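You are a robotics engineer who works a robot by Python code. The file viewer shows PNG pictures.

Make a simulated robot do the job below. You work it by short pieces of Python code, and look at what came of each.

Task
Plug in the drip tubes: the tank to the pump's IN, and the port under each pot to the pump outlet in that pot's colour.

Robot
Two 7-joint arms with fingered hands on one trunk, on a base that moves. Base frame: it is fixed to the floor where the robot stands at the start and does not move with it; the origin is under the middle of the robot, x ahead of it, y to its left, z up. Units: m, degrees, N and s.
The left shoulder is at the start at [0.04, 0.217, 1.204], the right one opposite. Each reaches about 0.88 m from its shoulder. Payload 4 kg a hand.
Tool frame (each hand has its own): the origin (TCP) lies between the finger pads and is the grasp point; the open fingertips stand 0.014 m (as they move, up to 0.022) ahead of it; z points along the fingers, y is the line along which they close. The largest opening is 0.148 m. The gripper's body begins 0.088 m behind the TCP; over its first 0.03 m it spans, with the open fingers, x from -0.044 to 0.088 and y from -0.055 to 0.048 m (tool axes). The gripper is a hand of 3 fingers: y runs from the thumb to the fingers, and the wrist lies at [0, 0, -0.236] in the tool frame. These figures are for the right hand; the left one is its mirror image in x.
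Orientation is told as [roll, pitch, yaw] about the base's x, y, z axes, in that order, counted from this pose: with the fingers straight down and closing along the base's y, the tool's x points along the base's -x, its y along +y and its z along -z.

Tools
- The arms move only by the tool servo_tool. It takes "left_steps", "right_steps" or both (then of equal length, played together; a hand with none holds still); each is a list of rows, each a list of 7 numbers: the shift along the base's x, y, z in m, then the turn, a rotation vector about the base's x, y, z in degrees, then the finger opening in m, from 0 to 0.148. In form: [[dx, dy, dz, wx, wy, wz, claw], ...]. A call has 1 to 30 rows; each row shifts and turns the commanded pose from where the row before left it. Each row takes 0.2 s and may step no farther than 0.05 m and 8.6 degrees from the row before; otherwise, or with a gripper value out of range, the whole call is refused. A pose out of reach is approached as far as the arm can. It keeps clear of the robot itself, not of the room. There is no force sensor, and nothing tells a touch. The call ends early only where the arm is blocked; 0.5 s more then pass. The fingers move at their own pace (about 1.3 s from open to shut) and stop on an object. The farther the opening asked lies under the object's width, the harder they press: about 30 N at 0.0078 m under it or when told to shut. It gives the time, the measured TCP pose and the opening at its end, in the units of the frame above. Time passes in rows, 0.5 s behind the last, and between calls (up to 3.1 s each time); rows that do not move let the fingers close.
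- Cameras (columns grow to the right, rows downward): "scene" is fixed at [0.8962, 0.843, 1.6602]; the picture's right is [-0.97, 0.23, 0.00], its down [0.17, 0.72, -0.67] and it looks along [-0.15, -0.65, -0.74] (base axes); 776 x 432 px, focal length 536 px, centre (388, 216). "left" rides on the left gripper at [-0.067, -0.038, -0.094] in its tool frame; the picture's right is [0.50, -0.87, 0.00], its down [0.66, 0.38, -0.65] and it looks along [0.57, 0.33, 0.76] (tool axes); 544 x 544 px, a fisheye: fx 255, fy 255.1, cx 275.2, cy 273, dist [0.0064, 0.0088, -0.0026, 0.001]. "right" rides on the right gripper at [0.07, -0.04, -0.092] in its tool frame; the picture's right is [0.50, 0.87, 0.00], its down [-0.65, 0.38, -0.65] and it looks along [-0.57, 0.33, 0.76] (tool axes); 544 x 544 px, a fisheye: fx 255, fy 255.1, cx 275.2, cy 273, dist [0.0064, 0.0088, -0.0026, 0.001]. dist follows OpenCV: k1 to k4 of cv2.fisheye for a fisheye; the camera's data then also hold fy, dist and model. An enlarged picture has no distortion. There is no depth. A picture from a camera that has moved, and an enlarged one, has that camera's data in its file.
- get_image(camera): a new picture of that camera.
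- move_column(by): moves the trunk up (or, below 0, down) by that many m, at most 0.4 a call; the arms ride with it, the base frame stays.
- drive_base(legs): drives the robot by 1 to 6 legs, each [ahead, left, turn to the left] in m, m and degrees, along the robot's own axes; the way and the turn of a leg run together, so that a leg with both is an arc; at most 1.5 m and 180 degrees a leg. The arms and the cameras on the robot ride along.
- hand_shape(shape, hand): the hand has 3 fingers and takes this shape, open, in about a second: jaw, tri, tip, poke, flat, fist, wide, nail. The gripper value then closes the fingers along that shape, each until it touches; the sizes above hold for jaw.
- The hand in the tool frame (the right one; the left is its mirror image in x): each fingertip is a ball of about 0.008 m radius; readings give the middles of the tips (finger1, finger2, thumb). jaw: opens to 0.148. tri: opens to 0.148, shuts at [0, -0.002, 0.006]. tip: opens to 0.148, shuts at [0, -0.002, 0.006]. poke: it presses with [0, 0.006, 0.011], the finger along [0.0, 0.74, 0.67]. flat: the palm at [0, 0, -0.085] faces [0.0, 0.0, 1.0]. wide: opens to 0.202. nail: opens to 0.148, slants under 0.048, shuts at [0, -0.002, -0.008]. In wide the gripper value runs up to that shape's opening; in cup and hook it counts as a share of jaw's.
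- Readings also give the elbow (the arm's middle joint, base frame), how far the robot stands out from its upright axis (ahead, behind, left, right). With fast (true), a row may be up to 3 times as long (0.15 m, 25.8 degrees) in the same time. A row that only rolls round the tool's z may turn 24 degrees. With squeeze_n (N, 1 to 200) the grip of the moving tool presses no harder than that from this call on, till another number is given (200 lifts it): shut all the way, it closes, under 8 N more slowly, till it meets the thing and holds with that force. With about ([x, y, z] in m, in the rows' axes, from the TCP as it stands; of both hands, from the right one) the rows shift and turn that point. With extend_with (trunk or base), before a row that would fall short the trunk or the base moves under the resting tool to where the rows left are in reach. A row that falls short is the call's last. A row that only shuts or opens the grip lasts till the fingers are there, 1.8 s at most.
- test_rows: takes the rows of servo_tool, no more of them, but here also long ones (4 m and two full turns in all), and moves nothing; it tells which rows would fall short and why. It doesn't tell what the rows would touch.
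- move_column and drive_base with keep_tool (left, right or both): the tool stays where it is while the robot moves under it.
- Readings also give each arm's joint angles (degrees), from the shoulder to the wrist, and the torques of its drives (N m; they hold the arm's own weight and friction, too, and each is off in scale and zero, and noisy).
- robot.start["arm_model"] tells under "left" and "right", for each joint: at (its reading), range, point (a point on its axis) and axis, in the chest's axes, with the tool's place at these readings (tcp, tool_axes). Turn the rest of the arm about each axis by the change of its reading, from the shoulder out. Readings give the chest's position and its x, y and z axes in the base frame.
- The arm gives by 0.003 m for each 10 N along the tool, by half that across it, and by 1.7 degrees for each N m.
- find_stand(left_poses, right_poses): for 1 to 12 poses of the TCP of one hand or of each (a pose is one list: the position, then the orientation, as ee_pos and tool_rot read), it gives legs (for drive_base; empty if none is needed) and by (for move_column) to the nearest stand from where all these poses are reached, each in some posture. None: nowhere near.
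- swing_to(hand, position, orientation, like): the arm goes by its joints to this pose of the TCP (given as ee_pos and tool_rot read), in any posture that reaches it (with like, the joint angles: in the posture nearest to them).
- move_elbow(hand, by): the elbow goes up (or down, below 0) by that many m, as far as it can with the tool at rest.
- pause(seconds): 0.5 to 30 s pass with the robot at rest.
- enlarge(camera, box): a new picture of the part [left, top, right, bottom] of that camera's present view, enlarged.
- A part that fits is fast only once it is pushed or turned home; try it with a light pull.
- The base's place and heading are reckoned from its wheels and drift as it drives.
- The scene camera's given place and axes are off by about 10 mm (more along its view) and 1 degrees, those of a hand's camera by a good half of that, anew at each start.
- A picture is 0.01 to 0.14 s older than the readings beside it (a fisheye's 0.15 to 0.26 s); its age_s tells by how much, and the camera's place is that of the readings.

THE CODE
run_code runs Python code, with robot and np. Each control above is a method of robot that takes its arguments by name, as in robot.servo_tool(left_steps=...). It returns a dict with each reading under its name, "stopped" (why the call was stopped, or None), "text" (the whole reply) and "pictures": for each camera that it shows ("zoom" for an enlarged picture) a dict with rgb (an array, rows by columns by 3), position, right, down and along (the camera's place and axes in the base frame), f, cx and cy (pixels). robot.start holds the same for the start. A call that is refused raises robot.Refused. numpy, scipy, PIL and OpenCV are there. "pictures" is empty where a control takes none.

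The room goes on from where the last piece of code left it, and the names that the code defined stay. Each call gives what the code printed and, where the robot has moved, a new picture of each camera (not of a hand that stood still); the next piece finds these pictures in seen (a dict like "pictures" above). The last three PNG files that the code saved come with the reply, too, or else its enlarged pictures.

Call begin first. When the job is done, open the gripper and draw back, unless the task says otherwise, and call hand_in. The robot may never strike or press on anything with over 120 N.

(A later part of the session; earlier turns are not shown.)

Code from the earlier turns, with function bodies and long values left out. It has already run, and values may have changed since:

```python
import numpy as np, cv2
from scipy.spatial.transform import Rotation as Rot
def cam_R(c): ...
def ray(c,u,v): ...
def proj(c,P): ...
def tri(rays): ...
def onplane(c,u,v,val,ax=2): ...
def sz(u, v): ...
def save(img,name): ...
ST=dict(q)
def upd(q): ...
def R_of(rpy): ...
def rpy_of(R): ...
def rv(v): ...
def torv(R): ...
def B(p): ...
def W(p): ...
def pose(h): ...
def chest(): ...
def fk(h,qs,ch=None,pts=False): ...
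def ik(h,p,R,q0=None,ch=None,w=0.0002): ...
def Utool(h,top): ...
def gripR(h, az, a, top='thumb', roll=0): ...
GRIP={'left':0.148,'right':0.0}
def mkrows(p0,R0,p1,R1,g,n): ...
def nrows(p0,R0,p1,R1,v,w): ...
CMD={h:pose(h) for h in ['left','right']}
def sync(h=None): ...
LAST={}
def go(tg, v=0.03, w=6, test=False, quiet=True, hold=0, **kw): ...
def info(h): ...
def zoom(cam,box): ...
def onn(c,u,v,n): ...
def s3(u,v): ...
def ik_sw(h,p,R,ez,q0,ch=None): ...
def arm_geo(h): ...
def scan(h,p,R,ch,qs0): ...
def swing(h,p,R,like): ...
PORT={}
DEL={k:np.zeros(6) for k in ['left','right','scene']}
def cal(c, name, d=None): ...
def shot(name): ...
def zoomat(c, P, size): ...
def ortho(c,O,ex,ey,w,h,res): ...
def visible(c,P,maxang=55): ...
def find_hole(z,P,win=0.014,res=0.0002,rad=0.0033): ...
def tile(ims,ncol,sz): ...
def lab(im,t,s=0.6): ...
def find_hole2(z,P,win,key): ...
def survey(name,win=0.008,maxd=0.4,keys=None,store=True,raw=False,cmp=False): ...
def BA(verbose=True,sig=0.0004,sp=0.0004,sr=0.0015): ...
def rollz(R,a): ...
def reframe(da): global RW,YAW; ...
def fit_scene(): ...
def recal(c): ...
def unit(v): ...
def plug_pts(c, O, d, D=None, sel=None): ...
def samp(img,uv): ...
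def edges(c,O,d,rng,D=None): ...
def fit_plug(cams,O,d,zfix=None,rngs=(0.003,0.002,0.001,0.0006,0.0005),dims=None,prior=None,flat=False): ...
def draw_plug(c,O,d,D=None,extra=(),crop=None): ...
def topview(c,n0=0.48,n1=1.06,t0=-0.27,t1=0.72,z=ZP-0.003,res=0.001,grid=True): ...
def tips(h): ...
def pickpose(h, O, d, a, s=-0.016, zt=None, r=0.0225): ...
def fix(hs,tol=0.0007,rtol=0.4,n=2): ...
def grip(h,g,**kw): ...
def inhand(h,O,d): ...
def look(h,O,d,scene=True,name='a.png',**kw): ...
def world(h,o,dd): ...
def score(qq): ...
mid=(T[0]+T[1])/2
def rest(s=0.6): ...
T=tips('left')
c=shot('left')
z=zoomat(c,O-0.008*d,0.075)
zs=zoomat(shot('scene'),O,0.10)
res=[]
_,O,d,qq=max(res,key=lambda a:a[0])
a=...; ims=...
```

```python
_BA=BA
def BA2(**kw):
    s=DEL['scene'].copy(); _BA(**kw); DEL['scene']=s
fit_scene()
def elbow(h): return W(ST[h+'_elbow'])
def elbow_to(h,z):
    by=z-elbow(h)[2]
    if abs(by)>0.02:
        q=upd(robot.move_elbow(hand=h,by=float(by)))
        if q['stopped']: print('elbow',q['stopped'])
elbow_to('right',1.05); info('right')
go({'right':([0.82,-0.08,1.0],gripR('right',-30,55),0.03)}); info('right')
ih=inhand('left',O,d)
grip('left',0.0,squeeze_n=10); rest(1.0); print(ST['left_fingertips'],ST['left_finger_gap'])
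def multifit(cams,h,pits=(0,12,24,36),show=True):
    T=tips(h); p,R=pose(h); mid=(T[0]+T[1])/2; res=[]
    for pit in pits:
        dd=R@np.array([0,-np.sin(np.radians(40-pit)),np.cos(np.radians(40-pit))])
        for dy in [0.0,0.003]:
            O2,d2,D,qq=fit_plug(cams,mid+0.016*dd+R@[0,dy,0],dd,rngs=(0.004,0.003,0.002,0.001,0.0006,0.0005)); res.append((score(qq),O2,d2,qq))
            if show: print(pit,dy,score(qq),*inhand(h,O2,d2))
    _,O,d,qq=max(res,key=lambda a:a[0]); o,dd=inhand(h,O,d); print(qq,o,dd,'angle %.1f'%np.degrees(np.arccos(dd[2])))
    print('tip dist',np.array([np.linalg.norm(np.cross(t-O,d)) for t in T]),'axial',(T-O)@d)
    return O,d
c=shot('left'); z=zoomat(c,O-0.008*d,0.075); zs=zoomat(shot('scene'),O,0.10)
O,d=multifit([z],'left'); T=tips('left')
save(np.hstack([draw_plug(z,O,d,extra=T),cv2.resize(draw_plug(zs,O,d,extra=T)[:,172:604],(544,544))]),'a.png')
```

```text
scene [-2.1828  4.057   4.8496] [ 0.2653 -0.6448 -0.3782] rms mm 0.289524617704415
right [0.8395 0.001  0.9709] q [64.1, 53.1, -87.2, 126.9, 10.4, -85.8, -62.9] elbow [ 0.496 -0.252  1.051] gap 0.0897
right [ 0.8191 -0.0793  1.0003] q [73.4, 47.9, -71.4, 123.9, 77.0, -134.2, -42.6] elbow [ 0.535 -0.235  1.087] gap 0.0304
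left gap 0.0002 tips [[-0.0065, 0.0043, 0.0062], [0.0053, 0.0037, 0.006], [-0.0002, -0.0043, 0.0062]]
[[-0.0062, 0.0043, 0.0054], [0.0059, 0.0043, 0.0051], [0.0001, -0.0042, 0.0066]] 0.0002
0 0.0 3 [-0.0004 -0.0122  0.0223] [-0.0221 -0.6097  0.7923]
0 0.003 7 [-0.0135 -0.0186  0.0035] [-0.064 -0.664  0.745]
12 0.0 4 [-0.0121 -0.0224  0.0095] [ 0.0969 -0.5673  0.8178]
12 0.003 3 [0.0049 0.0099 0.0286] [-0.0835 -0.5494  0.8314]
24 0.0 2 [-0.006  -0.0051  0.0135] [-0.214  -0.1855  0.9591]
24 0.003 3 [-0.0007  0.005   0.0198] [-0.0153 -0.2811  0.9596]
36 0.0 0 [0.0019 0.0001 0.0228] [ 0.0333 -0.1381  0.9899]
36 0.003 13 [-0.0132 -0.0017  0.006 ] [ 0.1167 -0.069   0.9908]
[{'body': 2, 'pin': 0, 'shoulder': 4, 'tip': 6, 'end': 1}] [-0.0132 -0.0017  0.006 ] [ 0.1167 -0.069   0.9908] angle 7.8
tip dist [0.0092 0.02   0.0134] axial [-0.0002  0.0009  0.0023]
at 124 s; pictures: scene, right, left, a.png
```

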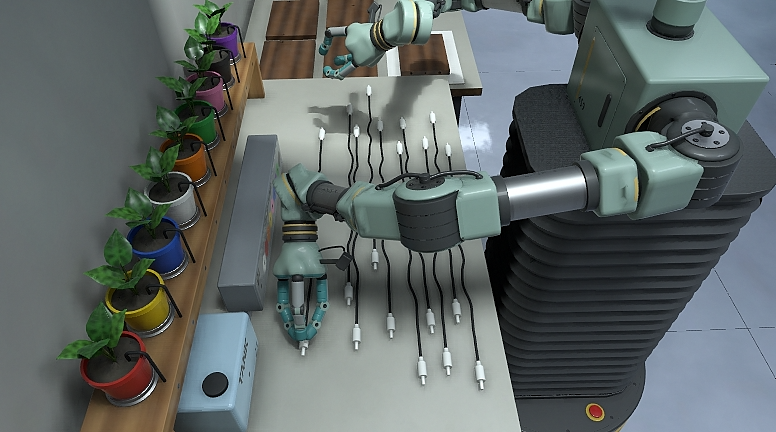

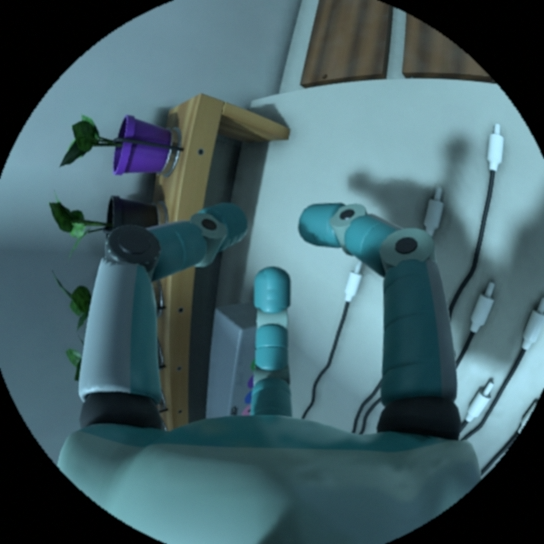

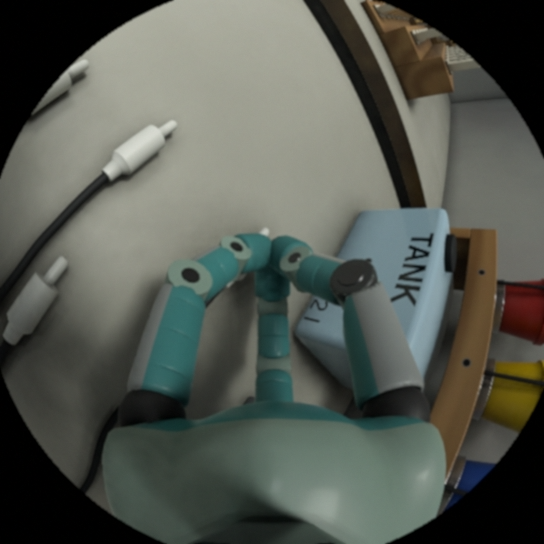

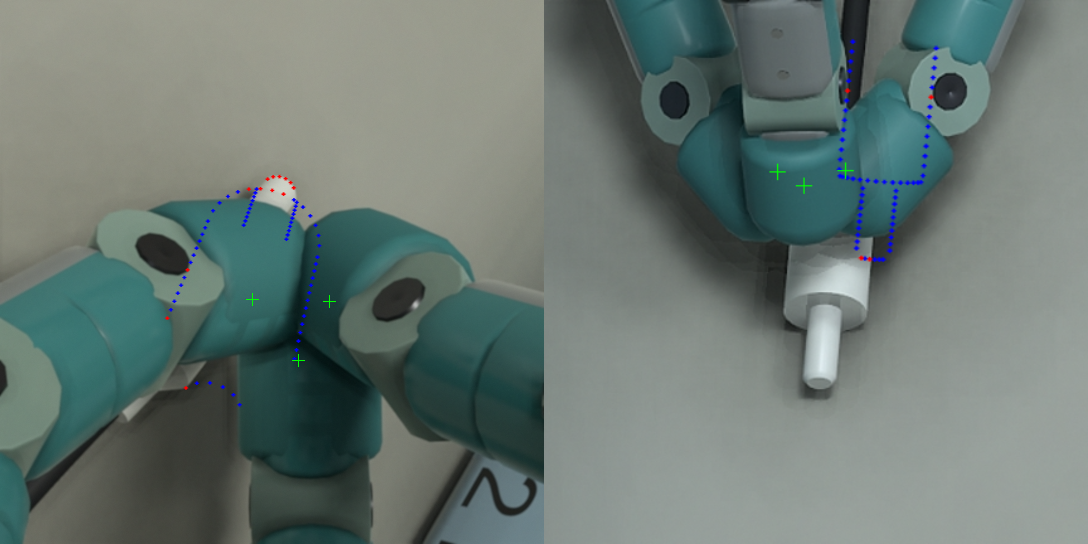

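```python
go({'left':(CMD['left'][0]+[-0.01,0,0.06],None,0.036)},squeeze_n=200)
go({'left':([0.85,0.525,0.93],gripR('left',0,0),0.036)}); rest(0.5); info('left')
ZP=0.826
def plug_table(cam,O,d,rngs=(0.005,0.003,0.002,0.001,0.0006)):
    c=shot(cam); z=zoomat(c,O-0.01*d,0.09)
    best=None
    for ds in [0,-0.005,0.005]:
        r=fit_plug([z],O+ds*d,d,zfix=ZP,flat=True,rngs=rngs)
        if best is None or score(r[3])>score(best[3]): best=r
    return best[0],best[1],best[3],z
O,d,qq,z=plug_table('left',np.array([0.865,0.537,ZP]),np.array([0,1.,0])); print(O,d,qq)
save(draw_plug(z,O,d),'a.png')
```

```text
left [0.8489 0.5239 0.9296] q [82.8, 38.2, -73.0, 72.6, 123.9, -124.5, -102.3] elbow [0.599 0.651 1.126] gap 0.0354
[0.863  0.5348 0.826 ] [0.0046 1.     0.0013] [{'body': 12, 'pin': 14, 'shoulder': 11, 'tip': 5, 'end': 6}]
at 130 s; pictures: scene, left, a.png
```

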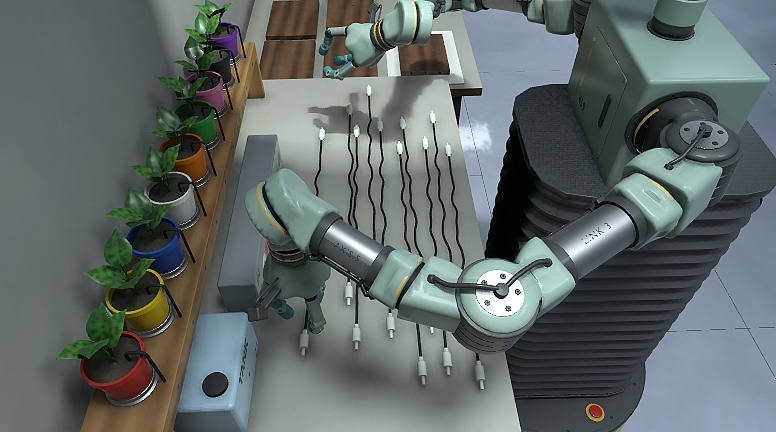

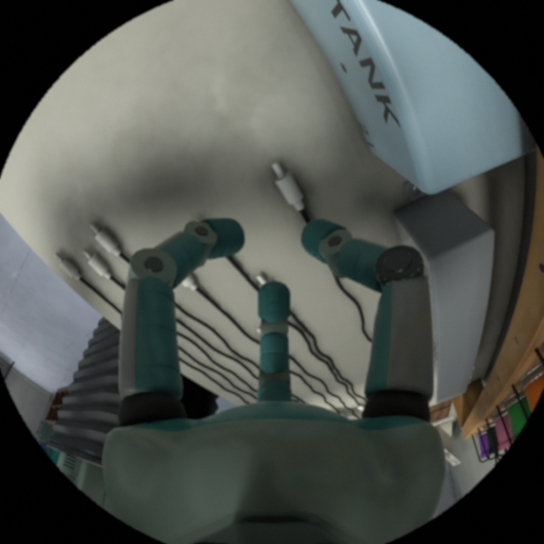

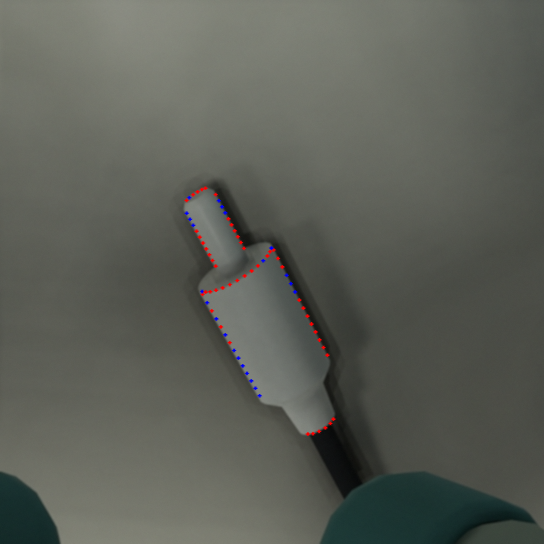

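```python
def jawpose(h,O,d,zt,az0=0):
    az=np.degrees(np.arctan2(d[1],d[0]))+90
    az=(az-az0+90)%180-90+az0
    R=gripR(h,az,0); c=O-0.0128*unit([d[0],d[1],0]); c[2]=zt
    return c-R@np.array([0,-0.0055,0.0055]),R
p,R=jawpose('left',O,d,0.85); go({'left':(p,R,None)},v=0.02); fix('left')
for zt in [0.835,0.831,0.829,0.827]:
    p,R=jawpose('left',O,d,zt); go({'left':(p,R,None)},v=0.006)
    print(zt,'err',((pose('left')[0]-p)*1000).round(1),'tips z',tips('left')[:,2],ST['left_joint torques'])
```

```text
0.835 err [0.5 0.2 0.4] tips z [0.8351 0.8346 0.8352] [16.1, 3.1, 5.45, 2.58, -0.4, 0.2, -0.22]
0.831 err [ 0.2  0.2 -0.3] tips z [0.8304 0.8299 0.8305] [16.2, 1.8, 5.26, 2.05, -0.42, 0.2, -0.26]
0.829 err [-0.2 -0.1  1.4] tips z [0.8301 0.8297 0.8301] [15.94, 1.91, 5.29, 2.0, -0.38, 0.11, -0.25]
0.827 err [-0.  -0.2  3.2] tips z [0.8299 0.8294 0.83  ] [14.87, 1.66, 4.75, 1.59, -0.54, 0.31, -0.2]
at 135 s; pictures: scene, left
```

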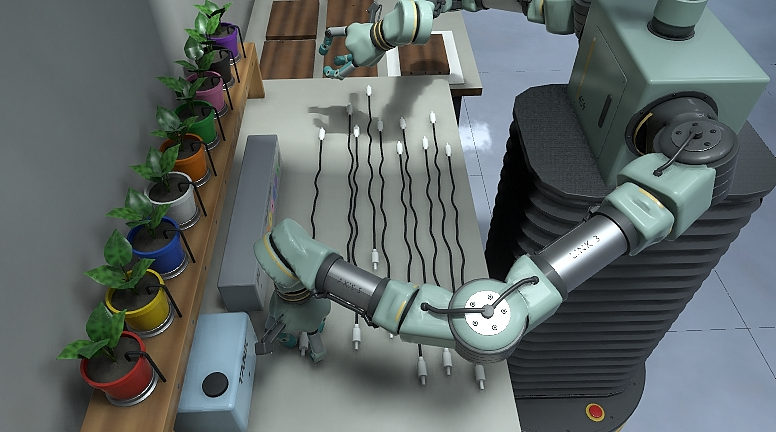

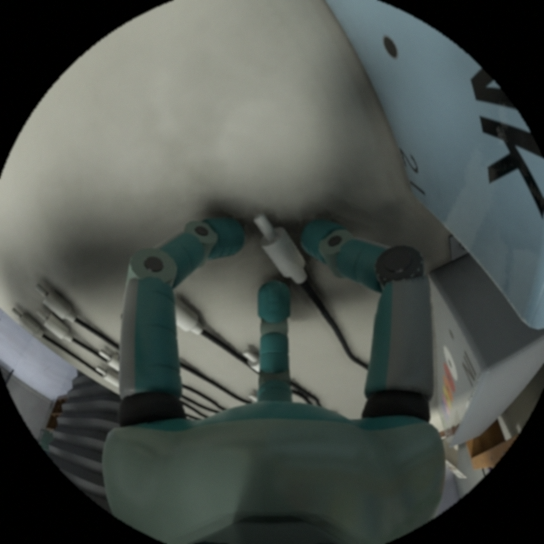

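```python
p,R=jawpose('left',O,d,0.8295); go({'left':(p,R,None)},v=0.006)
grip('left',0.0,squeeze_n=10); rest(0.5); print(ST['left_fingertips'],ST['left_finger_gap'],((pose('left')[0]-p)*1000).round(1))
ih=inhand('left',O,d)
z0=zoomat(shot('left'),O-0.01*d,0.075)
go({'left':(CMD['left'][0]+[0,-0.004,0.02],None,None)},v=0.005); rest(1.5)
print(ST['left_fingertips'],ST['left_finger_gap'])
O,d=look('left',*world('left',*ih),scene=False); save(z0['rgb'],'b.png')
```

```text
left gap 0.0192 tips [[-0.012, 0.0095, 0.0046], [0.0098, 0.0071, 0.0021], [-0.0001, -0.018, 0.0063]]
[[-0.0117, 0.0079, 0.0055], [0.0098, 0.0071, 0.0021], [-0.0001, -0.018, 0.0063]] 0.0193 [0.6 1.2 1.6]
[[-0.0117, 0.0079, 0.0055], [0.0099, 0.0073, 0.0039], [-0.0001, -0.018, 0.0063]] 0.0186
plug [0.8569 0.5188 0.827 ] [ 0.1374  0.9868 -0.0856] [{'body': 3, 'pin': 1, 'shoulder': 2, 'tip': 0, 'end': 2}] in hand [0.0001 0.0008 0.0281] [-0.9877 -0.1283  0.0899] angle to z 84.8
at 141 s; pictures: scene, left, a.png, b.png
```

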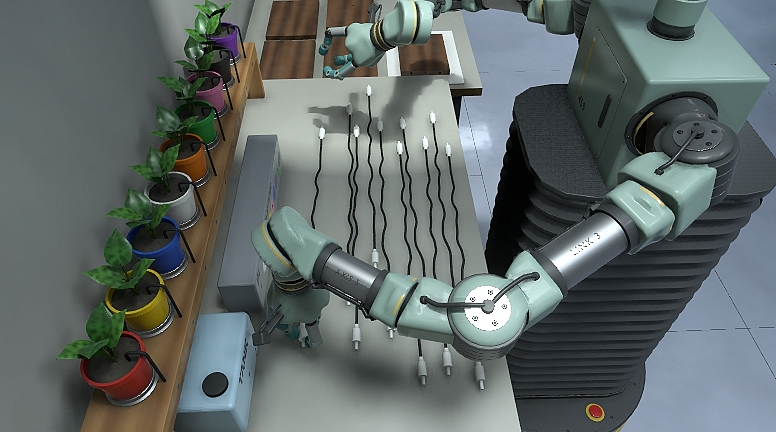

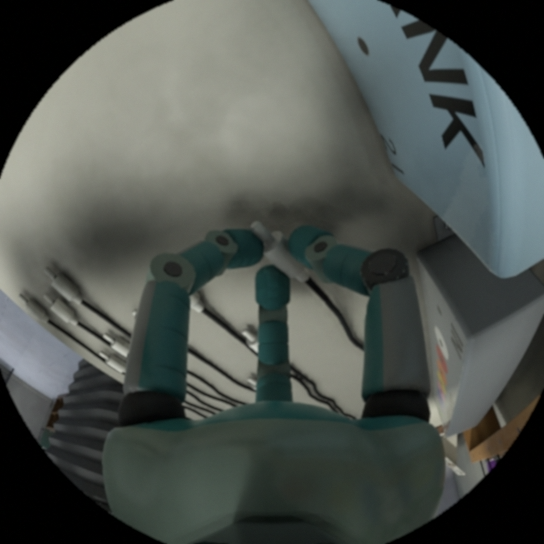

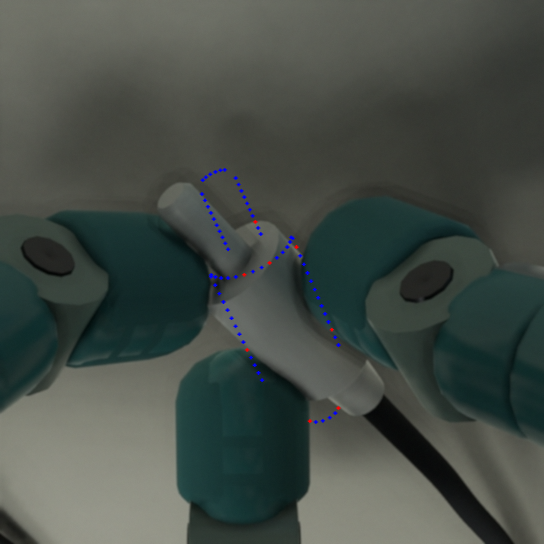

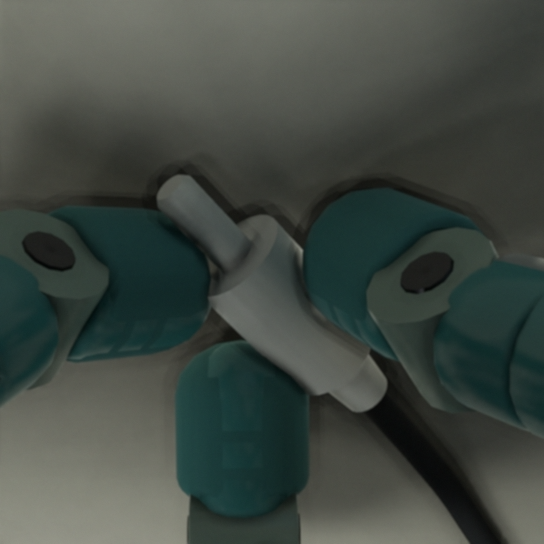

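```python
def path(tg,n=30,test=False,smooth=True,**kw):
    # tg: {hand:[(p,R),...]} waypoints, played in n rows with eased speed
    rows={}
    for h,wp in tg.items():
        wp=[CMD[h]]+[(np.array(p,float),R) for p,R in wp]
        L=np.r_[0,np.cumsum([max(np.linalg.norm(b[0]-a[0]),np.linalg.norm(torv(b[1]@a[1].T))*0.005,1e-6) for a,b in zip(wp[:-1],wp[1:])])]
        u=np.linspace(0,1,n+1)
        if smooth:
            vv=np.minimum(1,np.minimum(np.arange(n)+0.7,n-np.arange(n)-0.3)/(n*0.22)); u=np.r_[0,np.cumsum(vv)/vv.sum()]
        S=[]
        for s in u*L[-1]:
            i=min(np.searchsorted(L,s,side='right')-1,len(wp)-2); f=(s-L[i])/(L[i+1]-L[i]); a,b=wp[i],wp[i+1]
            S.append((a[0]+f*(b[0]-a[0]),rv(f*torv(b[1]@a[1].T))@a[1]))
        rows[h]=[mkrows(*a,*b,GRIP[h],1)[0] for a,b in zip(S[:-1],S[1:])]; tg[h]=wp[1:]
    if test: return robot.test_rows(**{h+'_steps':rows[h] for h in rows})['text']
    q=upd(robot.servo_tool(**{h+'_steps':rows[h] for h in rows},**kw)); LAST['q']=q
    for h in rows:
        CMD[h]=tg[h][-1]; p,R=pose(h); e=p-CMD[h][0]; er=torv(R@CMD[h][1].T)
        if q['stopped'] or np.linalg.norm(e)>0.004 or np.linalg.norm(er)>2: print(h,'at',p,'err mm',(e*1000).round(1),'deg',er.round(1),'stopped:',q['stopped'])
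    if q['stopped']: print(q['text'][:500]); sync()
    return not q['stopped']
go({'right':([0.76,-0.16,0.98],gripR('right',-90,-25),0.055)}); info('right')
wp={'left':[([0.84,0.48,0.95],gripR('left',0,5)),([0.80,0.30,1.17],gripR('left',-10,45)),([0.78,0.20,1.32],gripR('left',-20,75))]}
t=path(dict(wp),test=True); print(t)
if t.startswith('every'): path(wp); info('left')
```

```text
right [ 0.7597 -0.1581  0.981 ] q [80.0, 59.4, -64.4, 74.6, 147.0, -121.9, -31.6] elbow [ 0.484 -0.282  1.131] gap 0.0552
every row is in reach
left fingertips at the last pose, as now bent (base frame): [[0.812, 0.07, 1.311], [0.801, 0.051, 1.313], [0.812, 0.055, 1.336]]
left [0.782  0.1984 1.3199] q [107.0, 16.2, -61.5, 116.6, 85.2, -119.7, -68.5] elbow [0.632 0.522 1.274] gap 0.0
at 151 s; pictures: scene, right, left
```

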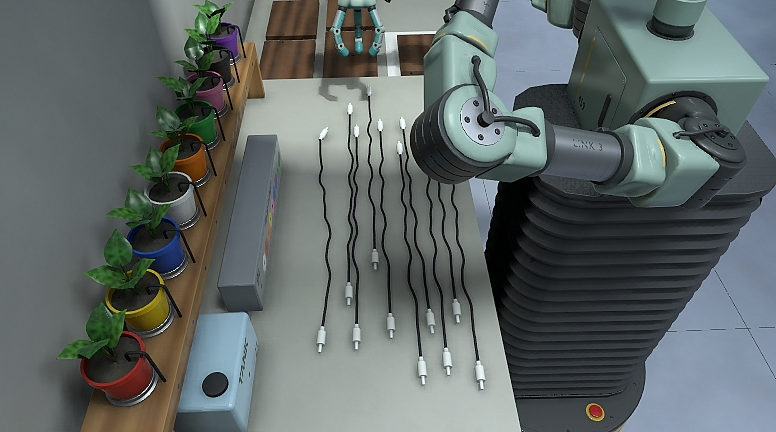

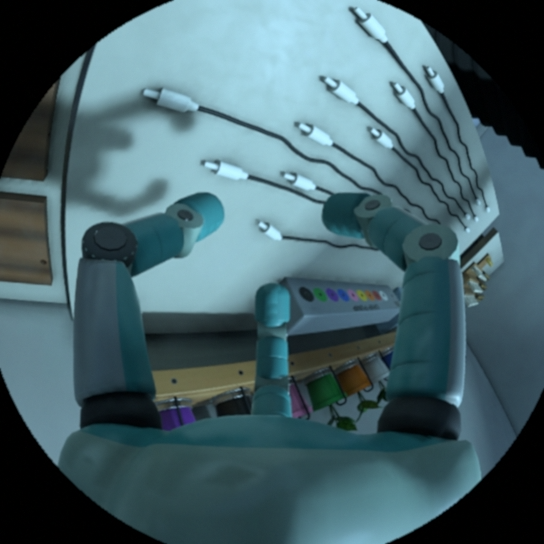

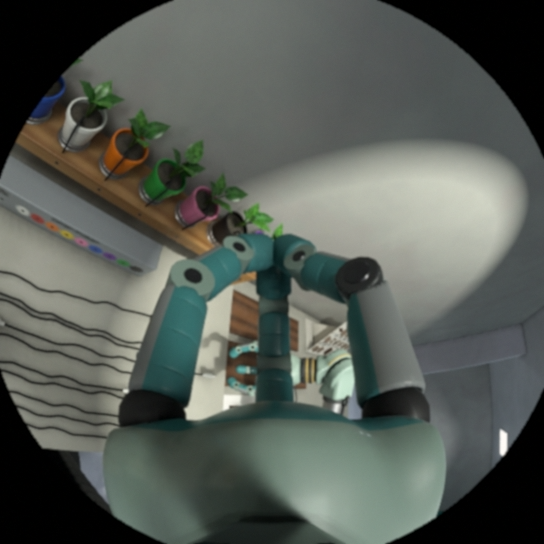

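```python
go({'left':([0.78,0.52,1.12],gripR('left',0,80),0.03)}); 
go({'left':([0.78,0.52,1.12],gripR('left',0,90,roll=49),0.03)}); rest(); info('left')
ims=[]
def side():
    rest(0.8); p,R=pose('left'); z=zoomat(shot('scene'),p-0.02*R[:,2],0.15)
    im,xs,ys=ortho(z,p-0.035*R[:,2]-0.01*R[:,1],R[:,1],R[:,2],0.12,0.12,0.00025); im=np.ascontiguousarray(im)
    for t in ST['left_fingertips'][2:]: cv2.circle(im,(int((t[1]+0.07)/0.00025),int((t[2]+0.095)/0.00025)),32,(255,255,0),1)
    for k in range(-6,6): cv2.line(im,(int((k*0.01+0.07)/0.00025),0),(int((k*0.01+0.07)/0.00025),8),(255,0,0),1)
    for k in range(-9,3): cv2.line(im,(0,int((k*0.01+0.095)/0.00025)),(8 if k else 480,int((k*0.01+0.095)/0.00025)),(255,0,0),1)
    cv2.line(im,(280,0),(280,480),(255,0,0),1); print(ST['left_fingertips'])
    return im
go({'left':(None,None,0.016)},hold=1); ims.append(side())
upd(robot.hand_shape(shape='nail',hand='left')); GRIP['left']=0.148
go({'left':(None,None,0.03)},hold=1); ims.append(side())
go({'left':(None,None,0.016)},hold=1); ims.append(side())
save(np.hstack(ims),'a.png')
```

```text
left at [0.7827 0.4196 1.1827] err mm [   2.7 -100.4   62.7] deg [ 0.6  1.5 -6.1] gap 0.0294 stopped: None
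left at [0.7869 0.4205 1.1829] err mm [  6.9 -99.5  62.9] deg [-23.3   9.6  -1.7] gap 0.0294 stopped: None
left [0.7869 0.4206 1.1829] q [87.8, 49.2, -69.4, 144.5, 62.3, -118.2, -86.7] elbow [0.559 0.707 1.157] gap 0.0294
left at [0.7869 0.4205 1.183 ] err mm [  6.9 -99.5  63. ] deg [-23.3   9.5  -1.7] gap 0.0144 stopped: None
[[-0.0141, 0.0079, 0.0055], [0.0135, 0.0079, 0.0054], [0.0006, -0.0156, 0.0062]]
left at [0.7869 0.4205 1.183 ] err mm [  6.9 -99.5  63. ] deg [-23.3   9.5  -1.7] gap 0.0312 stopped: None
[[-0.0191, 0.012, -0.0078], [0.0207, 0.0111, -0.0068], [0.0002, -0.0225, -0.0081]]
left at [0.7869 0.4205 1.1829] err mm [  6.9 -99.5  62.9] deg [-23.3   9.5  -1.7] gap 0.015 stopped: None
[[-0.013, 0.0082, -0.0077], [0.0119, 0.0083, -0.0088], [0.0001, -0.0166, -0.0079]]
at 165 s; pictures: scene, left, a.png
```

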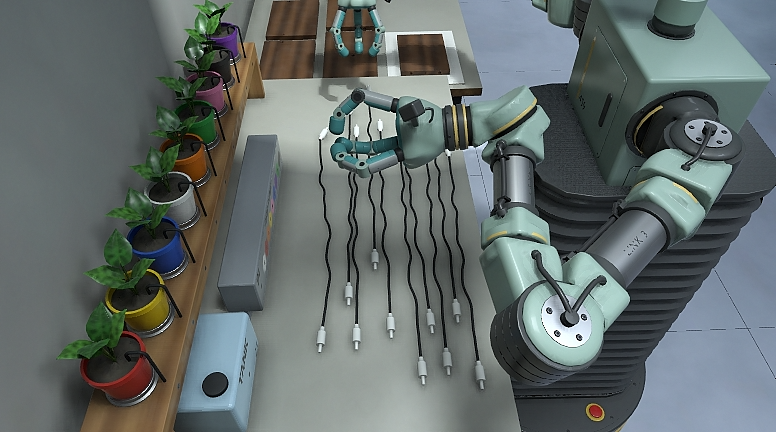

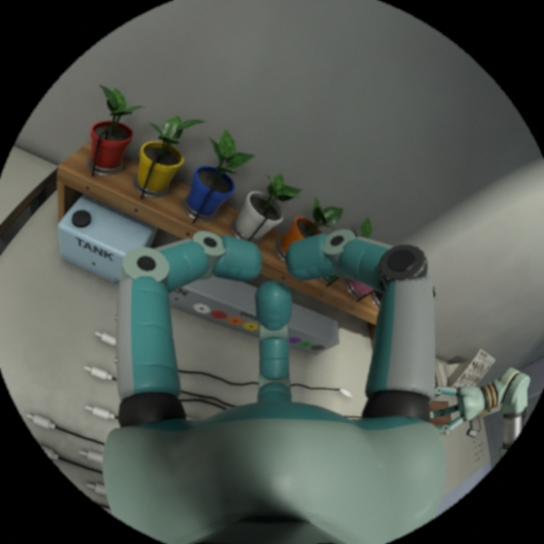

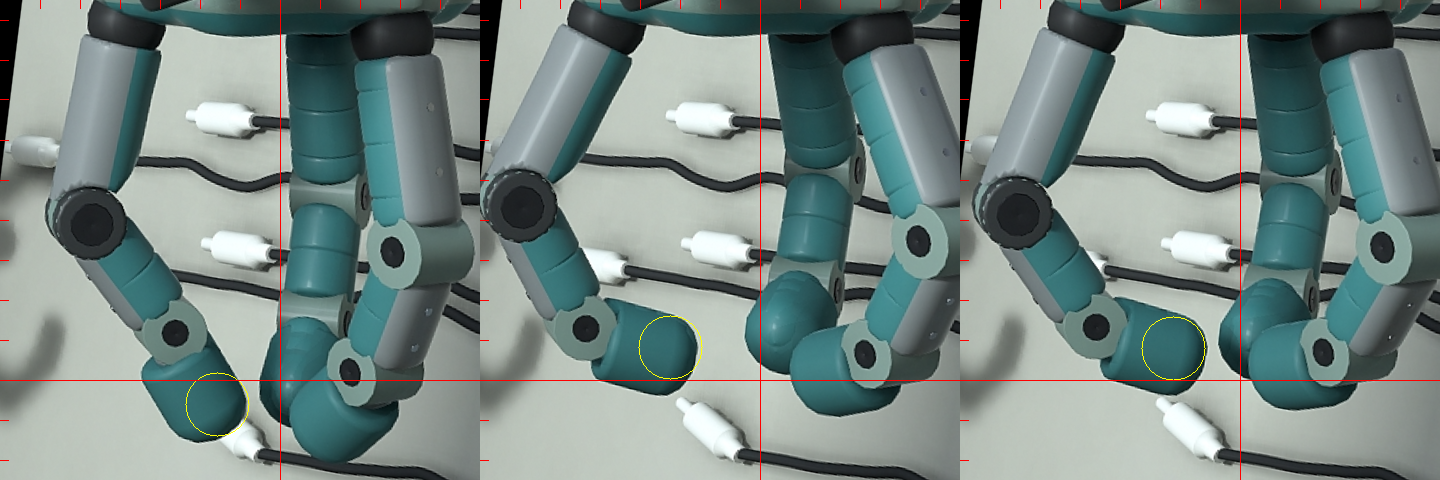

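```python
def go(tg,v=0.03,w=6,test=False,quiet=True,hold=0,chunk=30,**kw):
    T={}
    for h,(p,R,g) in tg.items():
        p0,R0=CMD[h]
        T[h]=(p0,R0,p0 if p is None else np.array(p,float),R0 if R is None else R,GRIP[h] if g is None else g)
    n=max(nrows(*T[h][:4],v,w) for h in T)
    rows={h:mkrows(*T[h],n)+[[0,0,0,0,0,0,float(T[h][4])]]*hold for h in T}
    if test: return robot.test_rows(**{h+'_steps':rows[h][:30] for h in T})['text']
    ok=True
    for i in range(0,n+hold,chunk):
        q=upd(robot.servo_tool(**{h+'_steps':rows[h][i:i+chunk] for h in T},**kw)); LAST['q']=q
        f=min(1,(i+chunk)/n)
        for h in T:
            GRIP[h]=T[h][4]; CMD[h]=(T[h][0]+f*(T[h][2]-T[h][0]),rv(f*torv(T[h][3]@T[h][1].T))@T[h][1])
            p,R=pose(h); e=p-CMD[h][0]; er=torv(R@CMD[h][1].T)
            bad=q['stopped'] or np.linalg.norm(e)>0.012 or np.linalg.norm(er)>4
            if bad or np.linalg.norm(e)>0.005 or np.linalg.norm(er)>2 or not quiet:
                print(h,'at',p,'err mm',(e*1000).round(1),'deg',er.round(1),'gap',ST[h+'_finger_gap'],'stopped:',q['stopped'])
            if bad: ok=False
        if not ok:
            print('!!',[l for l in q['text'].split('\n') if not l.startswith(('left_','right_','t:','chest','stands','robot x','trunk'))]); 
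            for h in T: sync(h)
            return False
        for h in T:
            if elbow(h)[2]<0.98: print('raising elbow',h,elbow(h)); elbow_to(h,1.08)
    return ok
sync()
c=shot('scene'); Oc=onplane(c,321,337,ZP); print(Oc)
go({'left':([0.82,0.46,1.05],gripR('left',0,40),0.036)})
go({'left':([Oc[0]-0.005,Oc[1],0.92],gripR('left',0,0),0.036)}); rest(); info('left')
d=np.array([0,1.,0]); O,d,qq,z=plug_table('left',Oc+0.016*d,d); print(O,d,qq)
save(draw_plug(z,O,d),'a.png')
```

```text
[0.8351 0.5136 0.826 ]
left [0.8305 0.5151 0.9195] q [82.6, 40.6, -75.9, 79.4, 124.0, -120.9, -99.7] elbow [0.591 0.666 1.124] gap 0.0345
[0.8346 0.5303 0.826 ] [0.0499 0.9988 0.0018] [{'body': 18, 'pin': 18, 'shoulder': 8, 'tip': 5, 'end': 2}]
at 171 s; pictures: scene, left, a.png
```

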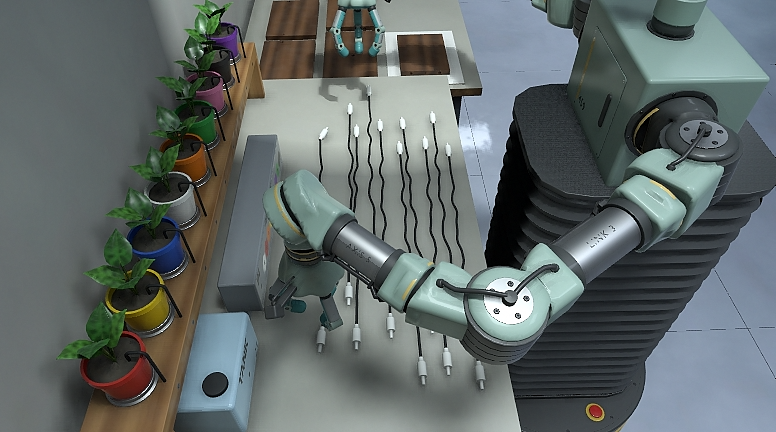

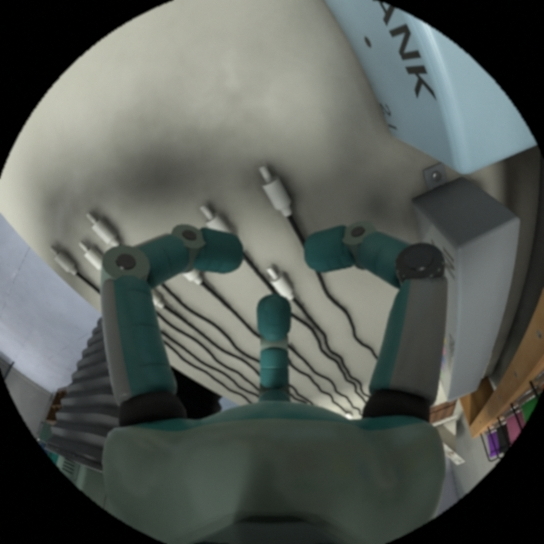

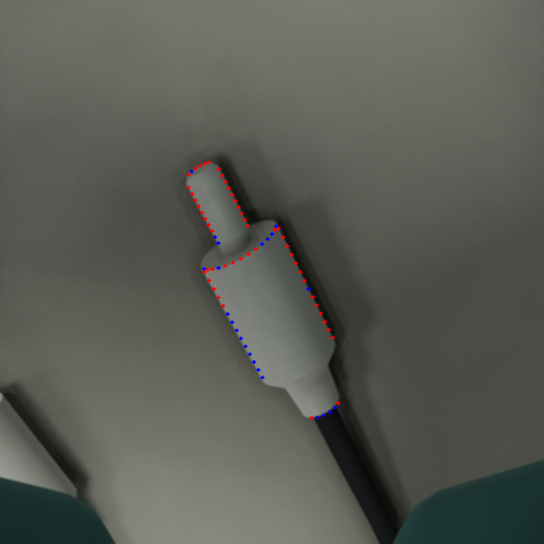

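```python
def nailpose(h,O,d,z,az0=0):
    p,R=jawpose(h,O,d,0.85,az0); p[2]=z; return p,R
p,R=nailpose('left',O,d,0.845); go({'left':(p,R,None)},v=0.02); fix('left')
for zt in [0.830,0.826,0.824,0.822,0.820]:
    p,R=nailpose('left',O,d,zt); go({'left':(p,R,None)},v=0.006)
    e=(pose('left')[0]-p)*1000
    print(zt,'err',e.round(1),'tips z',tips('left')[:,2],ST['left_joint torques'])
    if e[2]>1.5: break
grip('left',0.0,squeeze_n=5); rest(0.5); print(ST['left_fingertips'],ST['left_finger_gap'],((pose('left')[0]-p)*1000).round(1))
z0=zoomat(shot('left'),O-0.01*d,0.075)
go({'left':(CMD['left'][0]+[0,-0.004,0.024],None,None)},v=0.008); rest(1.0)
print(ST['left_fingertips'],ST['left_finger_gap'])
z1=zoomat(shot('left'),O-0.01*d+[0,-0.004,0.024],0.075); rest(4); print(ST['left_fingertips'],ST['left_finger_gap'])
z2=zoomat(shot('left'),O-0.01*d+[0,-0.004,0.024],0.075)
save(tile([z0['rgb'],z1['rgb'],z2['rgb']],3,400),'a.png')
```

```text
0.83 err [-0.  -1.5  0.4] tips z [0.8381 0.8388 0.8387] [15.9, 3.48, 5.26, 2.57, -0.29, 0.1, -0.17]
0.826 err [-0.9 -0.5  1. ] tips z [0.8347 0.8354 0.8353] [15.23, 3.57, 5.7, 2.32, -0.32, 0.18, -0.18]
0.824 err [-0.1 -0.7 -0.6] tips z [0.8311 0.8318 0.8317] [15.52, 2.29, 5.68, 1.9, -0.42, 0.18, -0.2]
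0.822 err [-1.1 -0.3  0.8] tips z [0.8305 0.8312 0.8311] [15.48, 2.31, 5.58, 2.16, -0.31, 0.15, -0.17]
0.82 err [-0.5 -0.7  0.5] tips z [0.8282 0.829  0.8287] [15.81, 2.24, 5.52, 2.08, -0.34, 0.19, -0.2]
left gap 0.0181 tips [[-0.0119, 0.0069, -0.0086], [0.0136, 0.008, -0.0092], [-0.0001, -0.0182, -0.0076]]
[[-0.0119, 0.0069, -0.0086], [0.0136, 0.008, -0.0092], [-0.0001, -0.0182, -0.0076]] 0.018 [-0.4 -0.7  0.6]
[[-0.0128, 0.0065, -0.0087], [0.0136, 0.008, -0.0092], [-0.0004, -0.0179, -0.0085]] 0.0182
[[-0.0128, 0.0065, -0.0087], [0.0136, 0.008, -0.0092], [-0.0004, -0.0179, -0.0085]] 0.0182
at 187 s; pictures: scene, left, a.png
```

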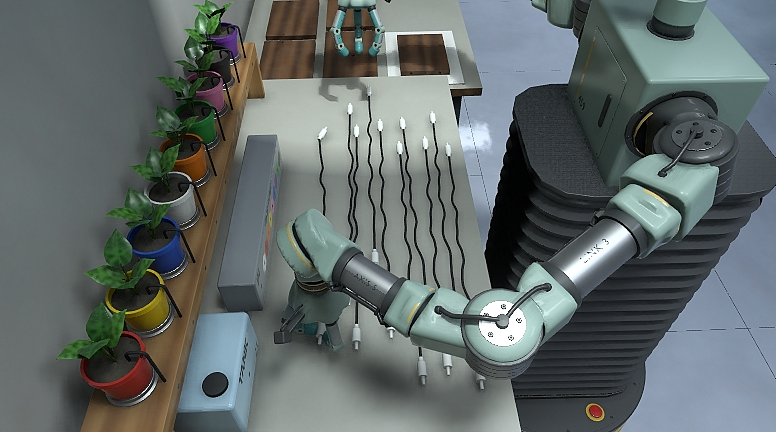

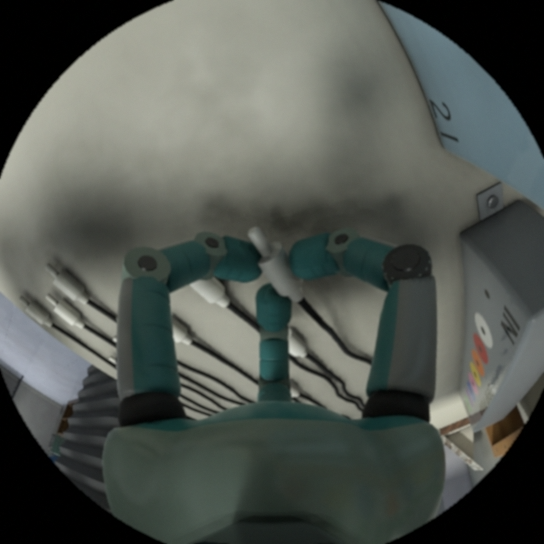

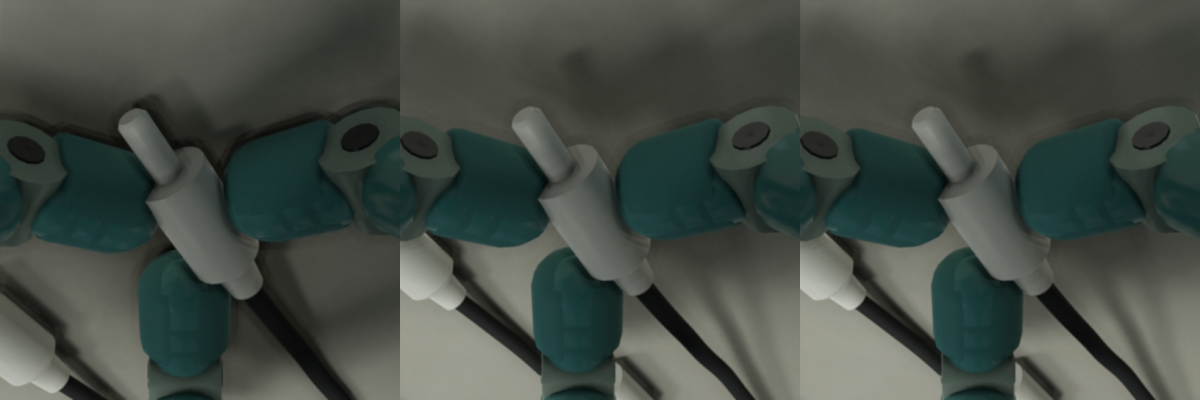

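```python
for p,az,a in [([0.83,0.48,0.92],0,0),([0.82,0.42,1.02],0,10),([0.81,0.32,1.15],-10,35),([0.80,0.22,1.28],-20,55)]:
    ok=path({'left':[(p,gripR('left',az,a))]},n=12); print(p,ST['left_finger_gap'],ST['left_fingertips'])
    if not ok or ST['left_finger_gap']<0.01: break
info('left')
```

```text
[0.83, 0.48, 0.92] 0.0182 [[-0.0128, 0.0065, -0.0087], [0.0136, 0.008, -0.0092], [-0.0004, -0.0179, -0.0085]]
[0.82, 0.42, 1.02] 0.0182 [[-0.0128, 0.0065, -0.0087], [0.0136, 0.008, -0.0092], [-0.0004, -0.0179, -0.0085]]
[0.81, 0.32, 1.15] 0.0185 [[-0.0128, 0.0065, -0.0087], [0.0136, 0.008, -0.0092], [-0.0004, -0.0179, -0.0085]]
[0.8, 0.22, 1.28] 0.0183 [[-0.0132, 0.0082, -0.0095], [0.0136, 0.008, -0.0092], [-0.0004, -0.0179, -0.0085]]
left [0.7992 0.2218 1.2801] q [110.4, 18.4, -64.2, 105.1, 103.8, -116.2, -76.9] elbow [0.623 0.538 1.288] gap 0.0183
at 199 s; pictures: scene, left
```

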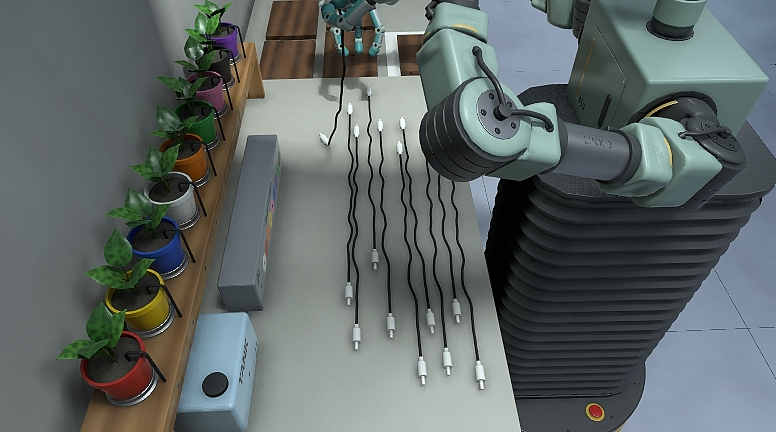

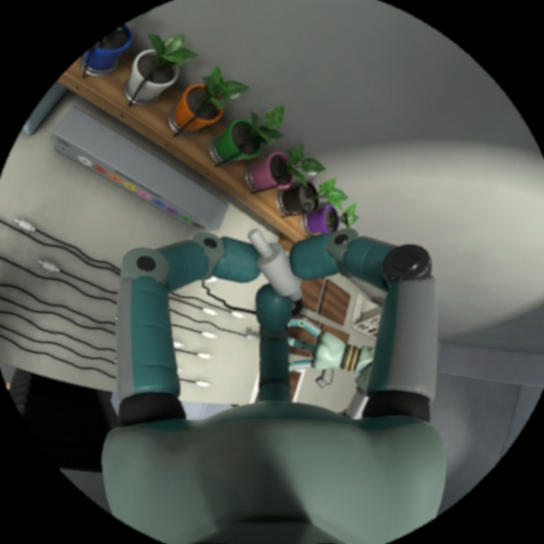

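```python
ok=path({'left':[([0.80,0.16,1.36],gripR('left',-20,68)),([0.80,0.16,1.44],gripR('left',-20,78))]},n=30); print(ST['left_finger_gap']); info('left')
go({'right':([0.79,0.0,0.91],gripR('right',-90,-30),0.055)}); info('right')
ims=[]
for i in range(3):
    rest(0.5); c=shot('scene'); ims.append(zoomat(c,np.array([0.80,0.12,0.89]),0.25)['rgb'][:,172:604])
save(np.hstack(ims),'a.png')
```

```text
0.0182
left [0.7987 0.1598 1.4384] q [117.6, 7.8, -58.1, 93.4, 83.0, -110.8, -84.2] elbow [0.61  0.47  1.338] gap 0.0182
right [ 0.79   -0.0002  0.9095] q [69.9, 46.8, -62.6, 83.3, 131.9, -102.0, -26.8] elbow [ 0.532 -0.229  1.074] gap 0.0552
at 209 s; pictures: scene, right, left, a.png
```

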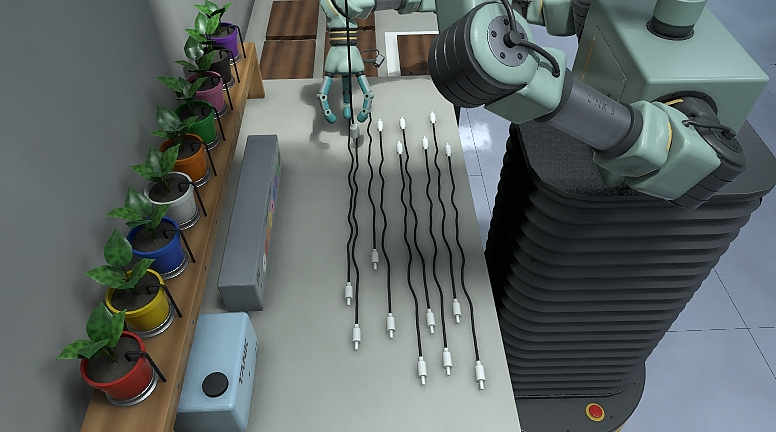

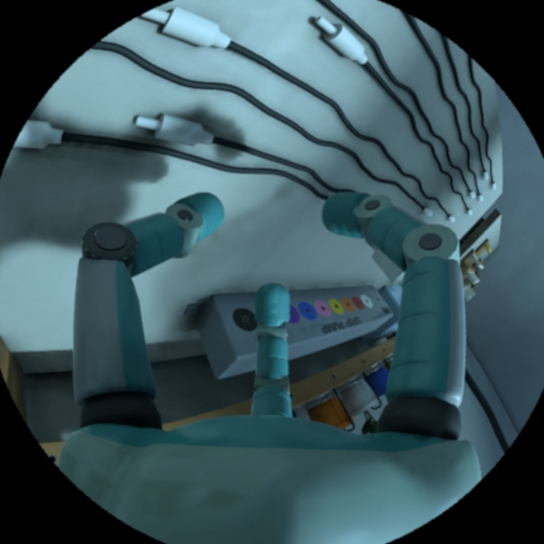

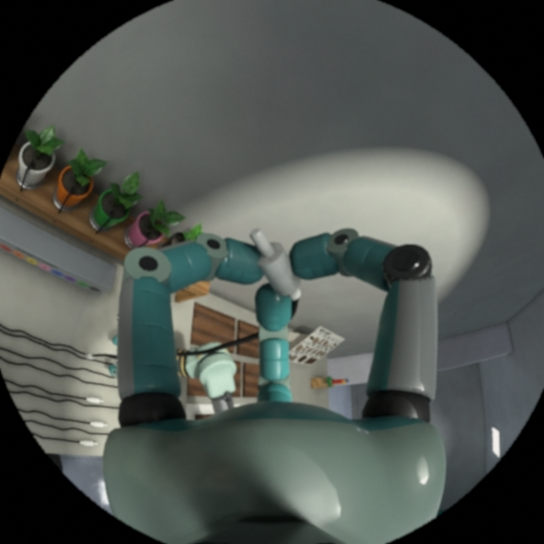

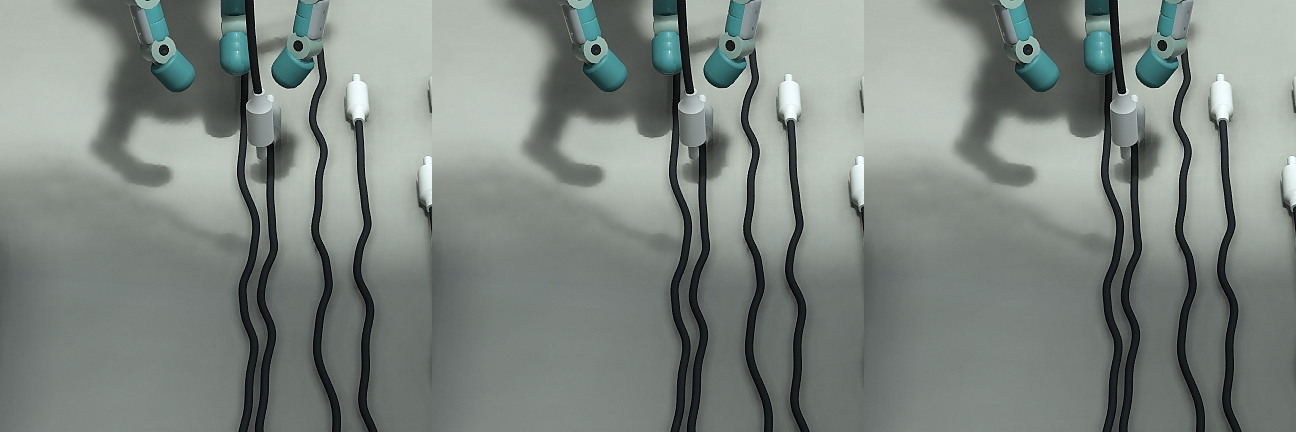

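```python
cs_=shot('scene'); cr=shot('right')
Pb,e=tri([ray(cs_,354,131),ray(cr,392,264)]); print(Pb,e)
def chuckpose(h,O,d,az,b,s=-0.0165):
    R=gripR(h,az,-b)
    if d is not None:
        ax=np.cross([0,0,-1.],d); R=Rot.from_rotvec(ax).as_matrix()@R
    else: d=np.array([0,0,-1.])
    return O+s*d-R@np.array([0,0,0.006]),R
O=Pb+[0,0,-0.012]; d=np.array([0,0,-1.])
p,R=chuckpose('right',O,None,-90,32); go({'right':(p+[0,-0.035,0],R,None)},v=0.015); rest()
c=shot('right'); z=zoomat(c,O-0.01*d,0.09); zs=zoomat(shot('scene'),O-0.01*d,0.1)
O,d,D,qq=fit_plug([z,zs],O,d,rngs=(0.008,0.005,0.003,0.002,0.001,0.0006)); print(O,d,qq)
save(np.hstack([draw_plug(z,O,d),cv2.resize(draw_plug(zs,O,d)[:,172:604],(544,544))]),'a.png')
```

```text
[0.7726 0.0809 0.9279] [0.0003, 0.0003]
code19:18: RuntimeWarning: invalid value encountered in divide
  def unit(v): v=np.asarray(v,float); return v/np.linalg.norm(v)
Traceback (most recent call last):
  File "code38", line 13, in <module>
    O,d,D,qq=fit_plug([z,zs],O,d,rngs=(0.008,0.005,0.003,0.002,0.001,0.0006)); print(O,d,qq)
             ~~~~~~~~^^^^^^^^^^^^^^^^^^^^^^^^^^^^^^^^^^^^^^^^^^^^^^^^^^^^^^^^
  File "code19", line 77, in fit_plug
    s=least_squares(f,np.zeros(5+len(dims or [])),x_scale=0.001,diff_step=None,max_nfev=25)
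ValueError: Residuals are not finite in the initial point.
at 211 s; pictures: scene, right, 449_zoom.png, 451_zoom.png
```

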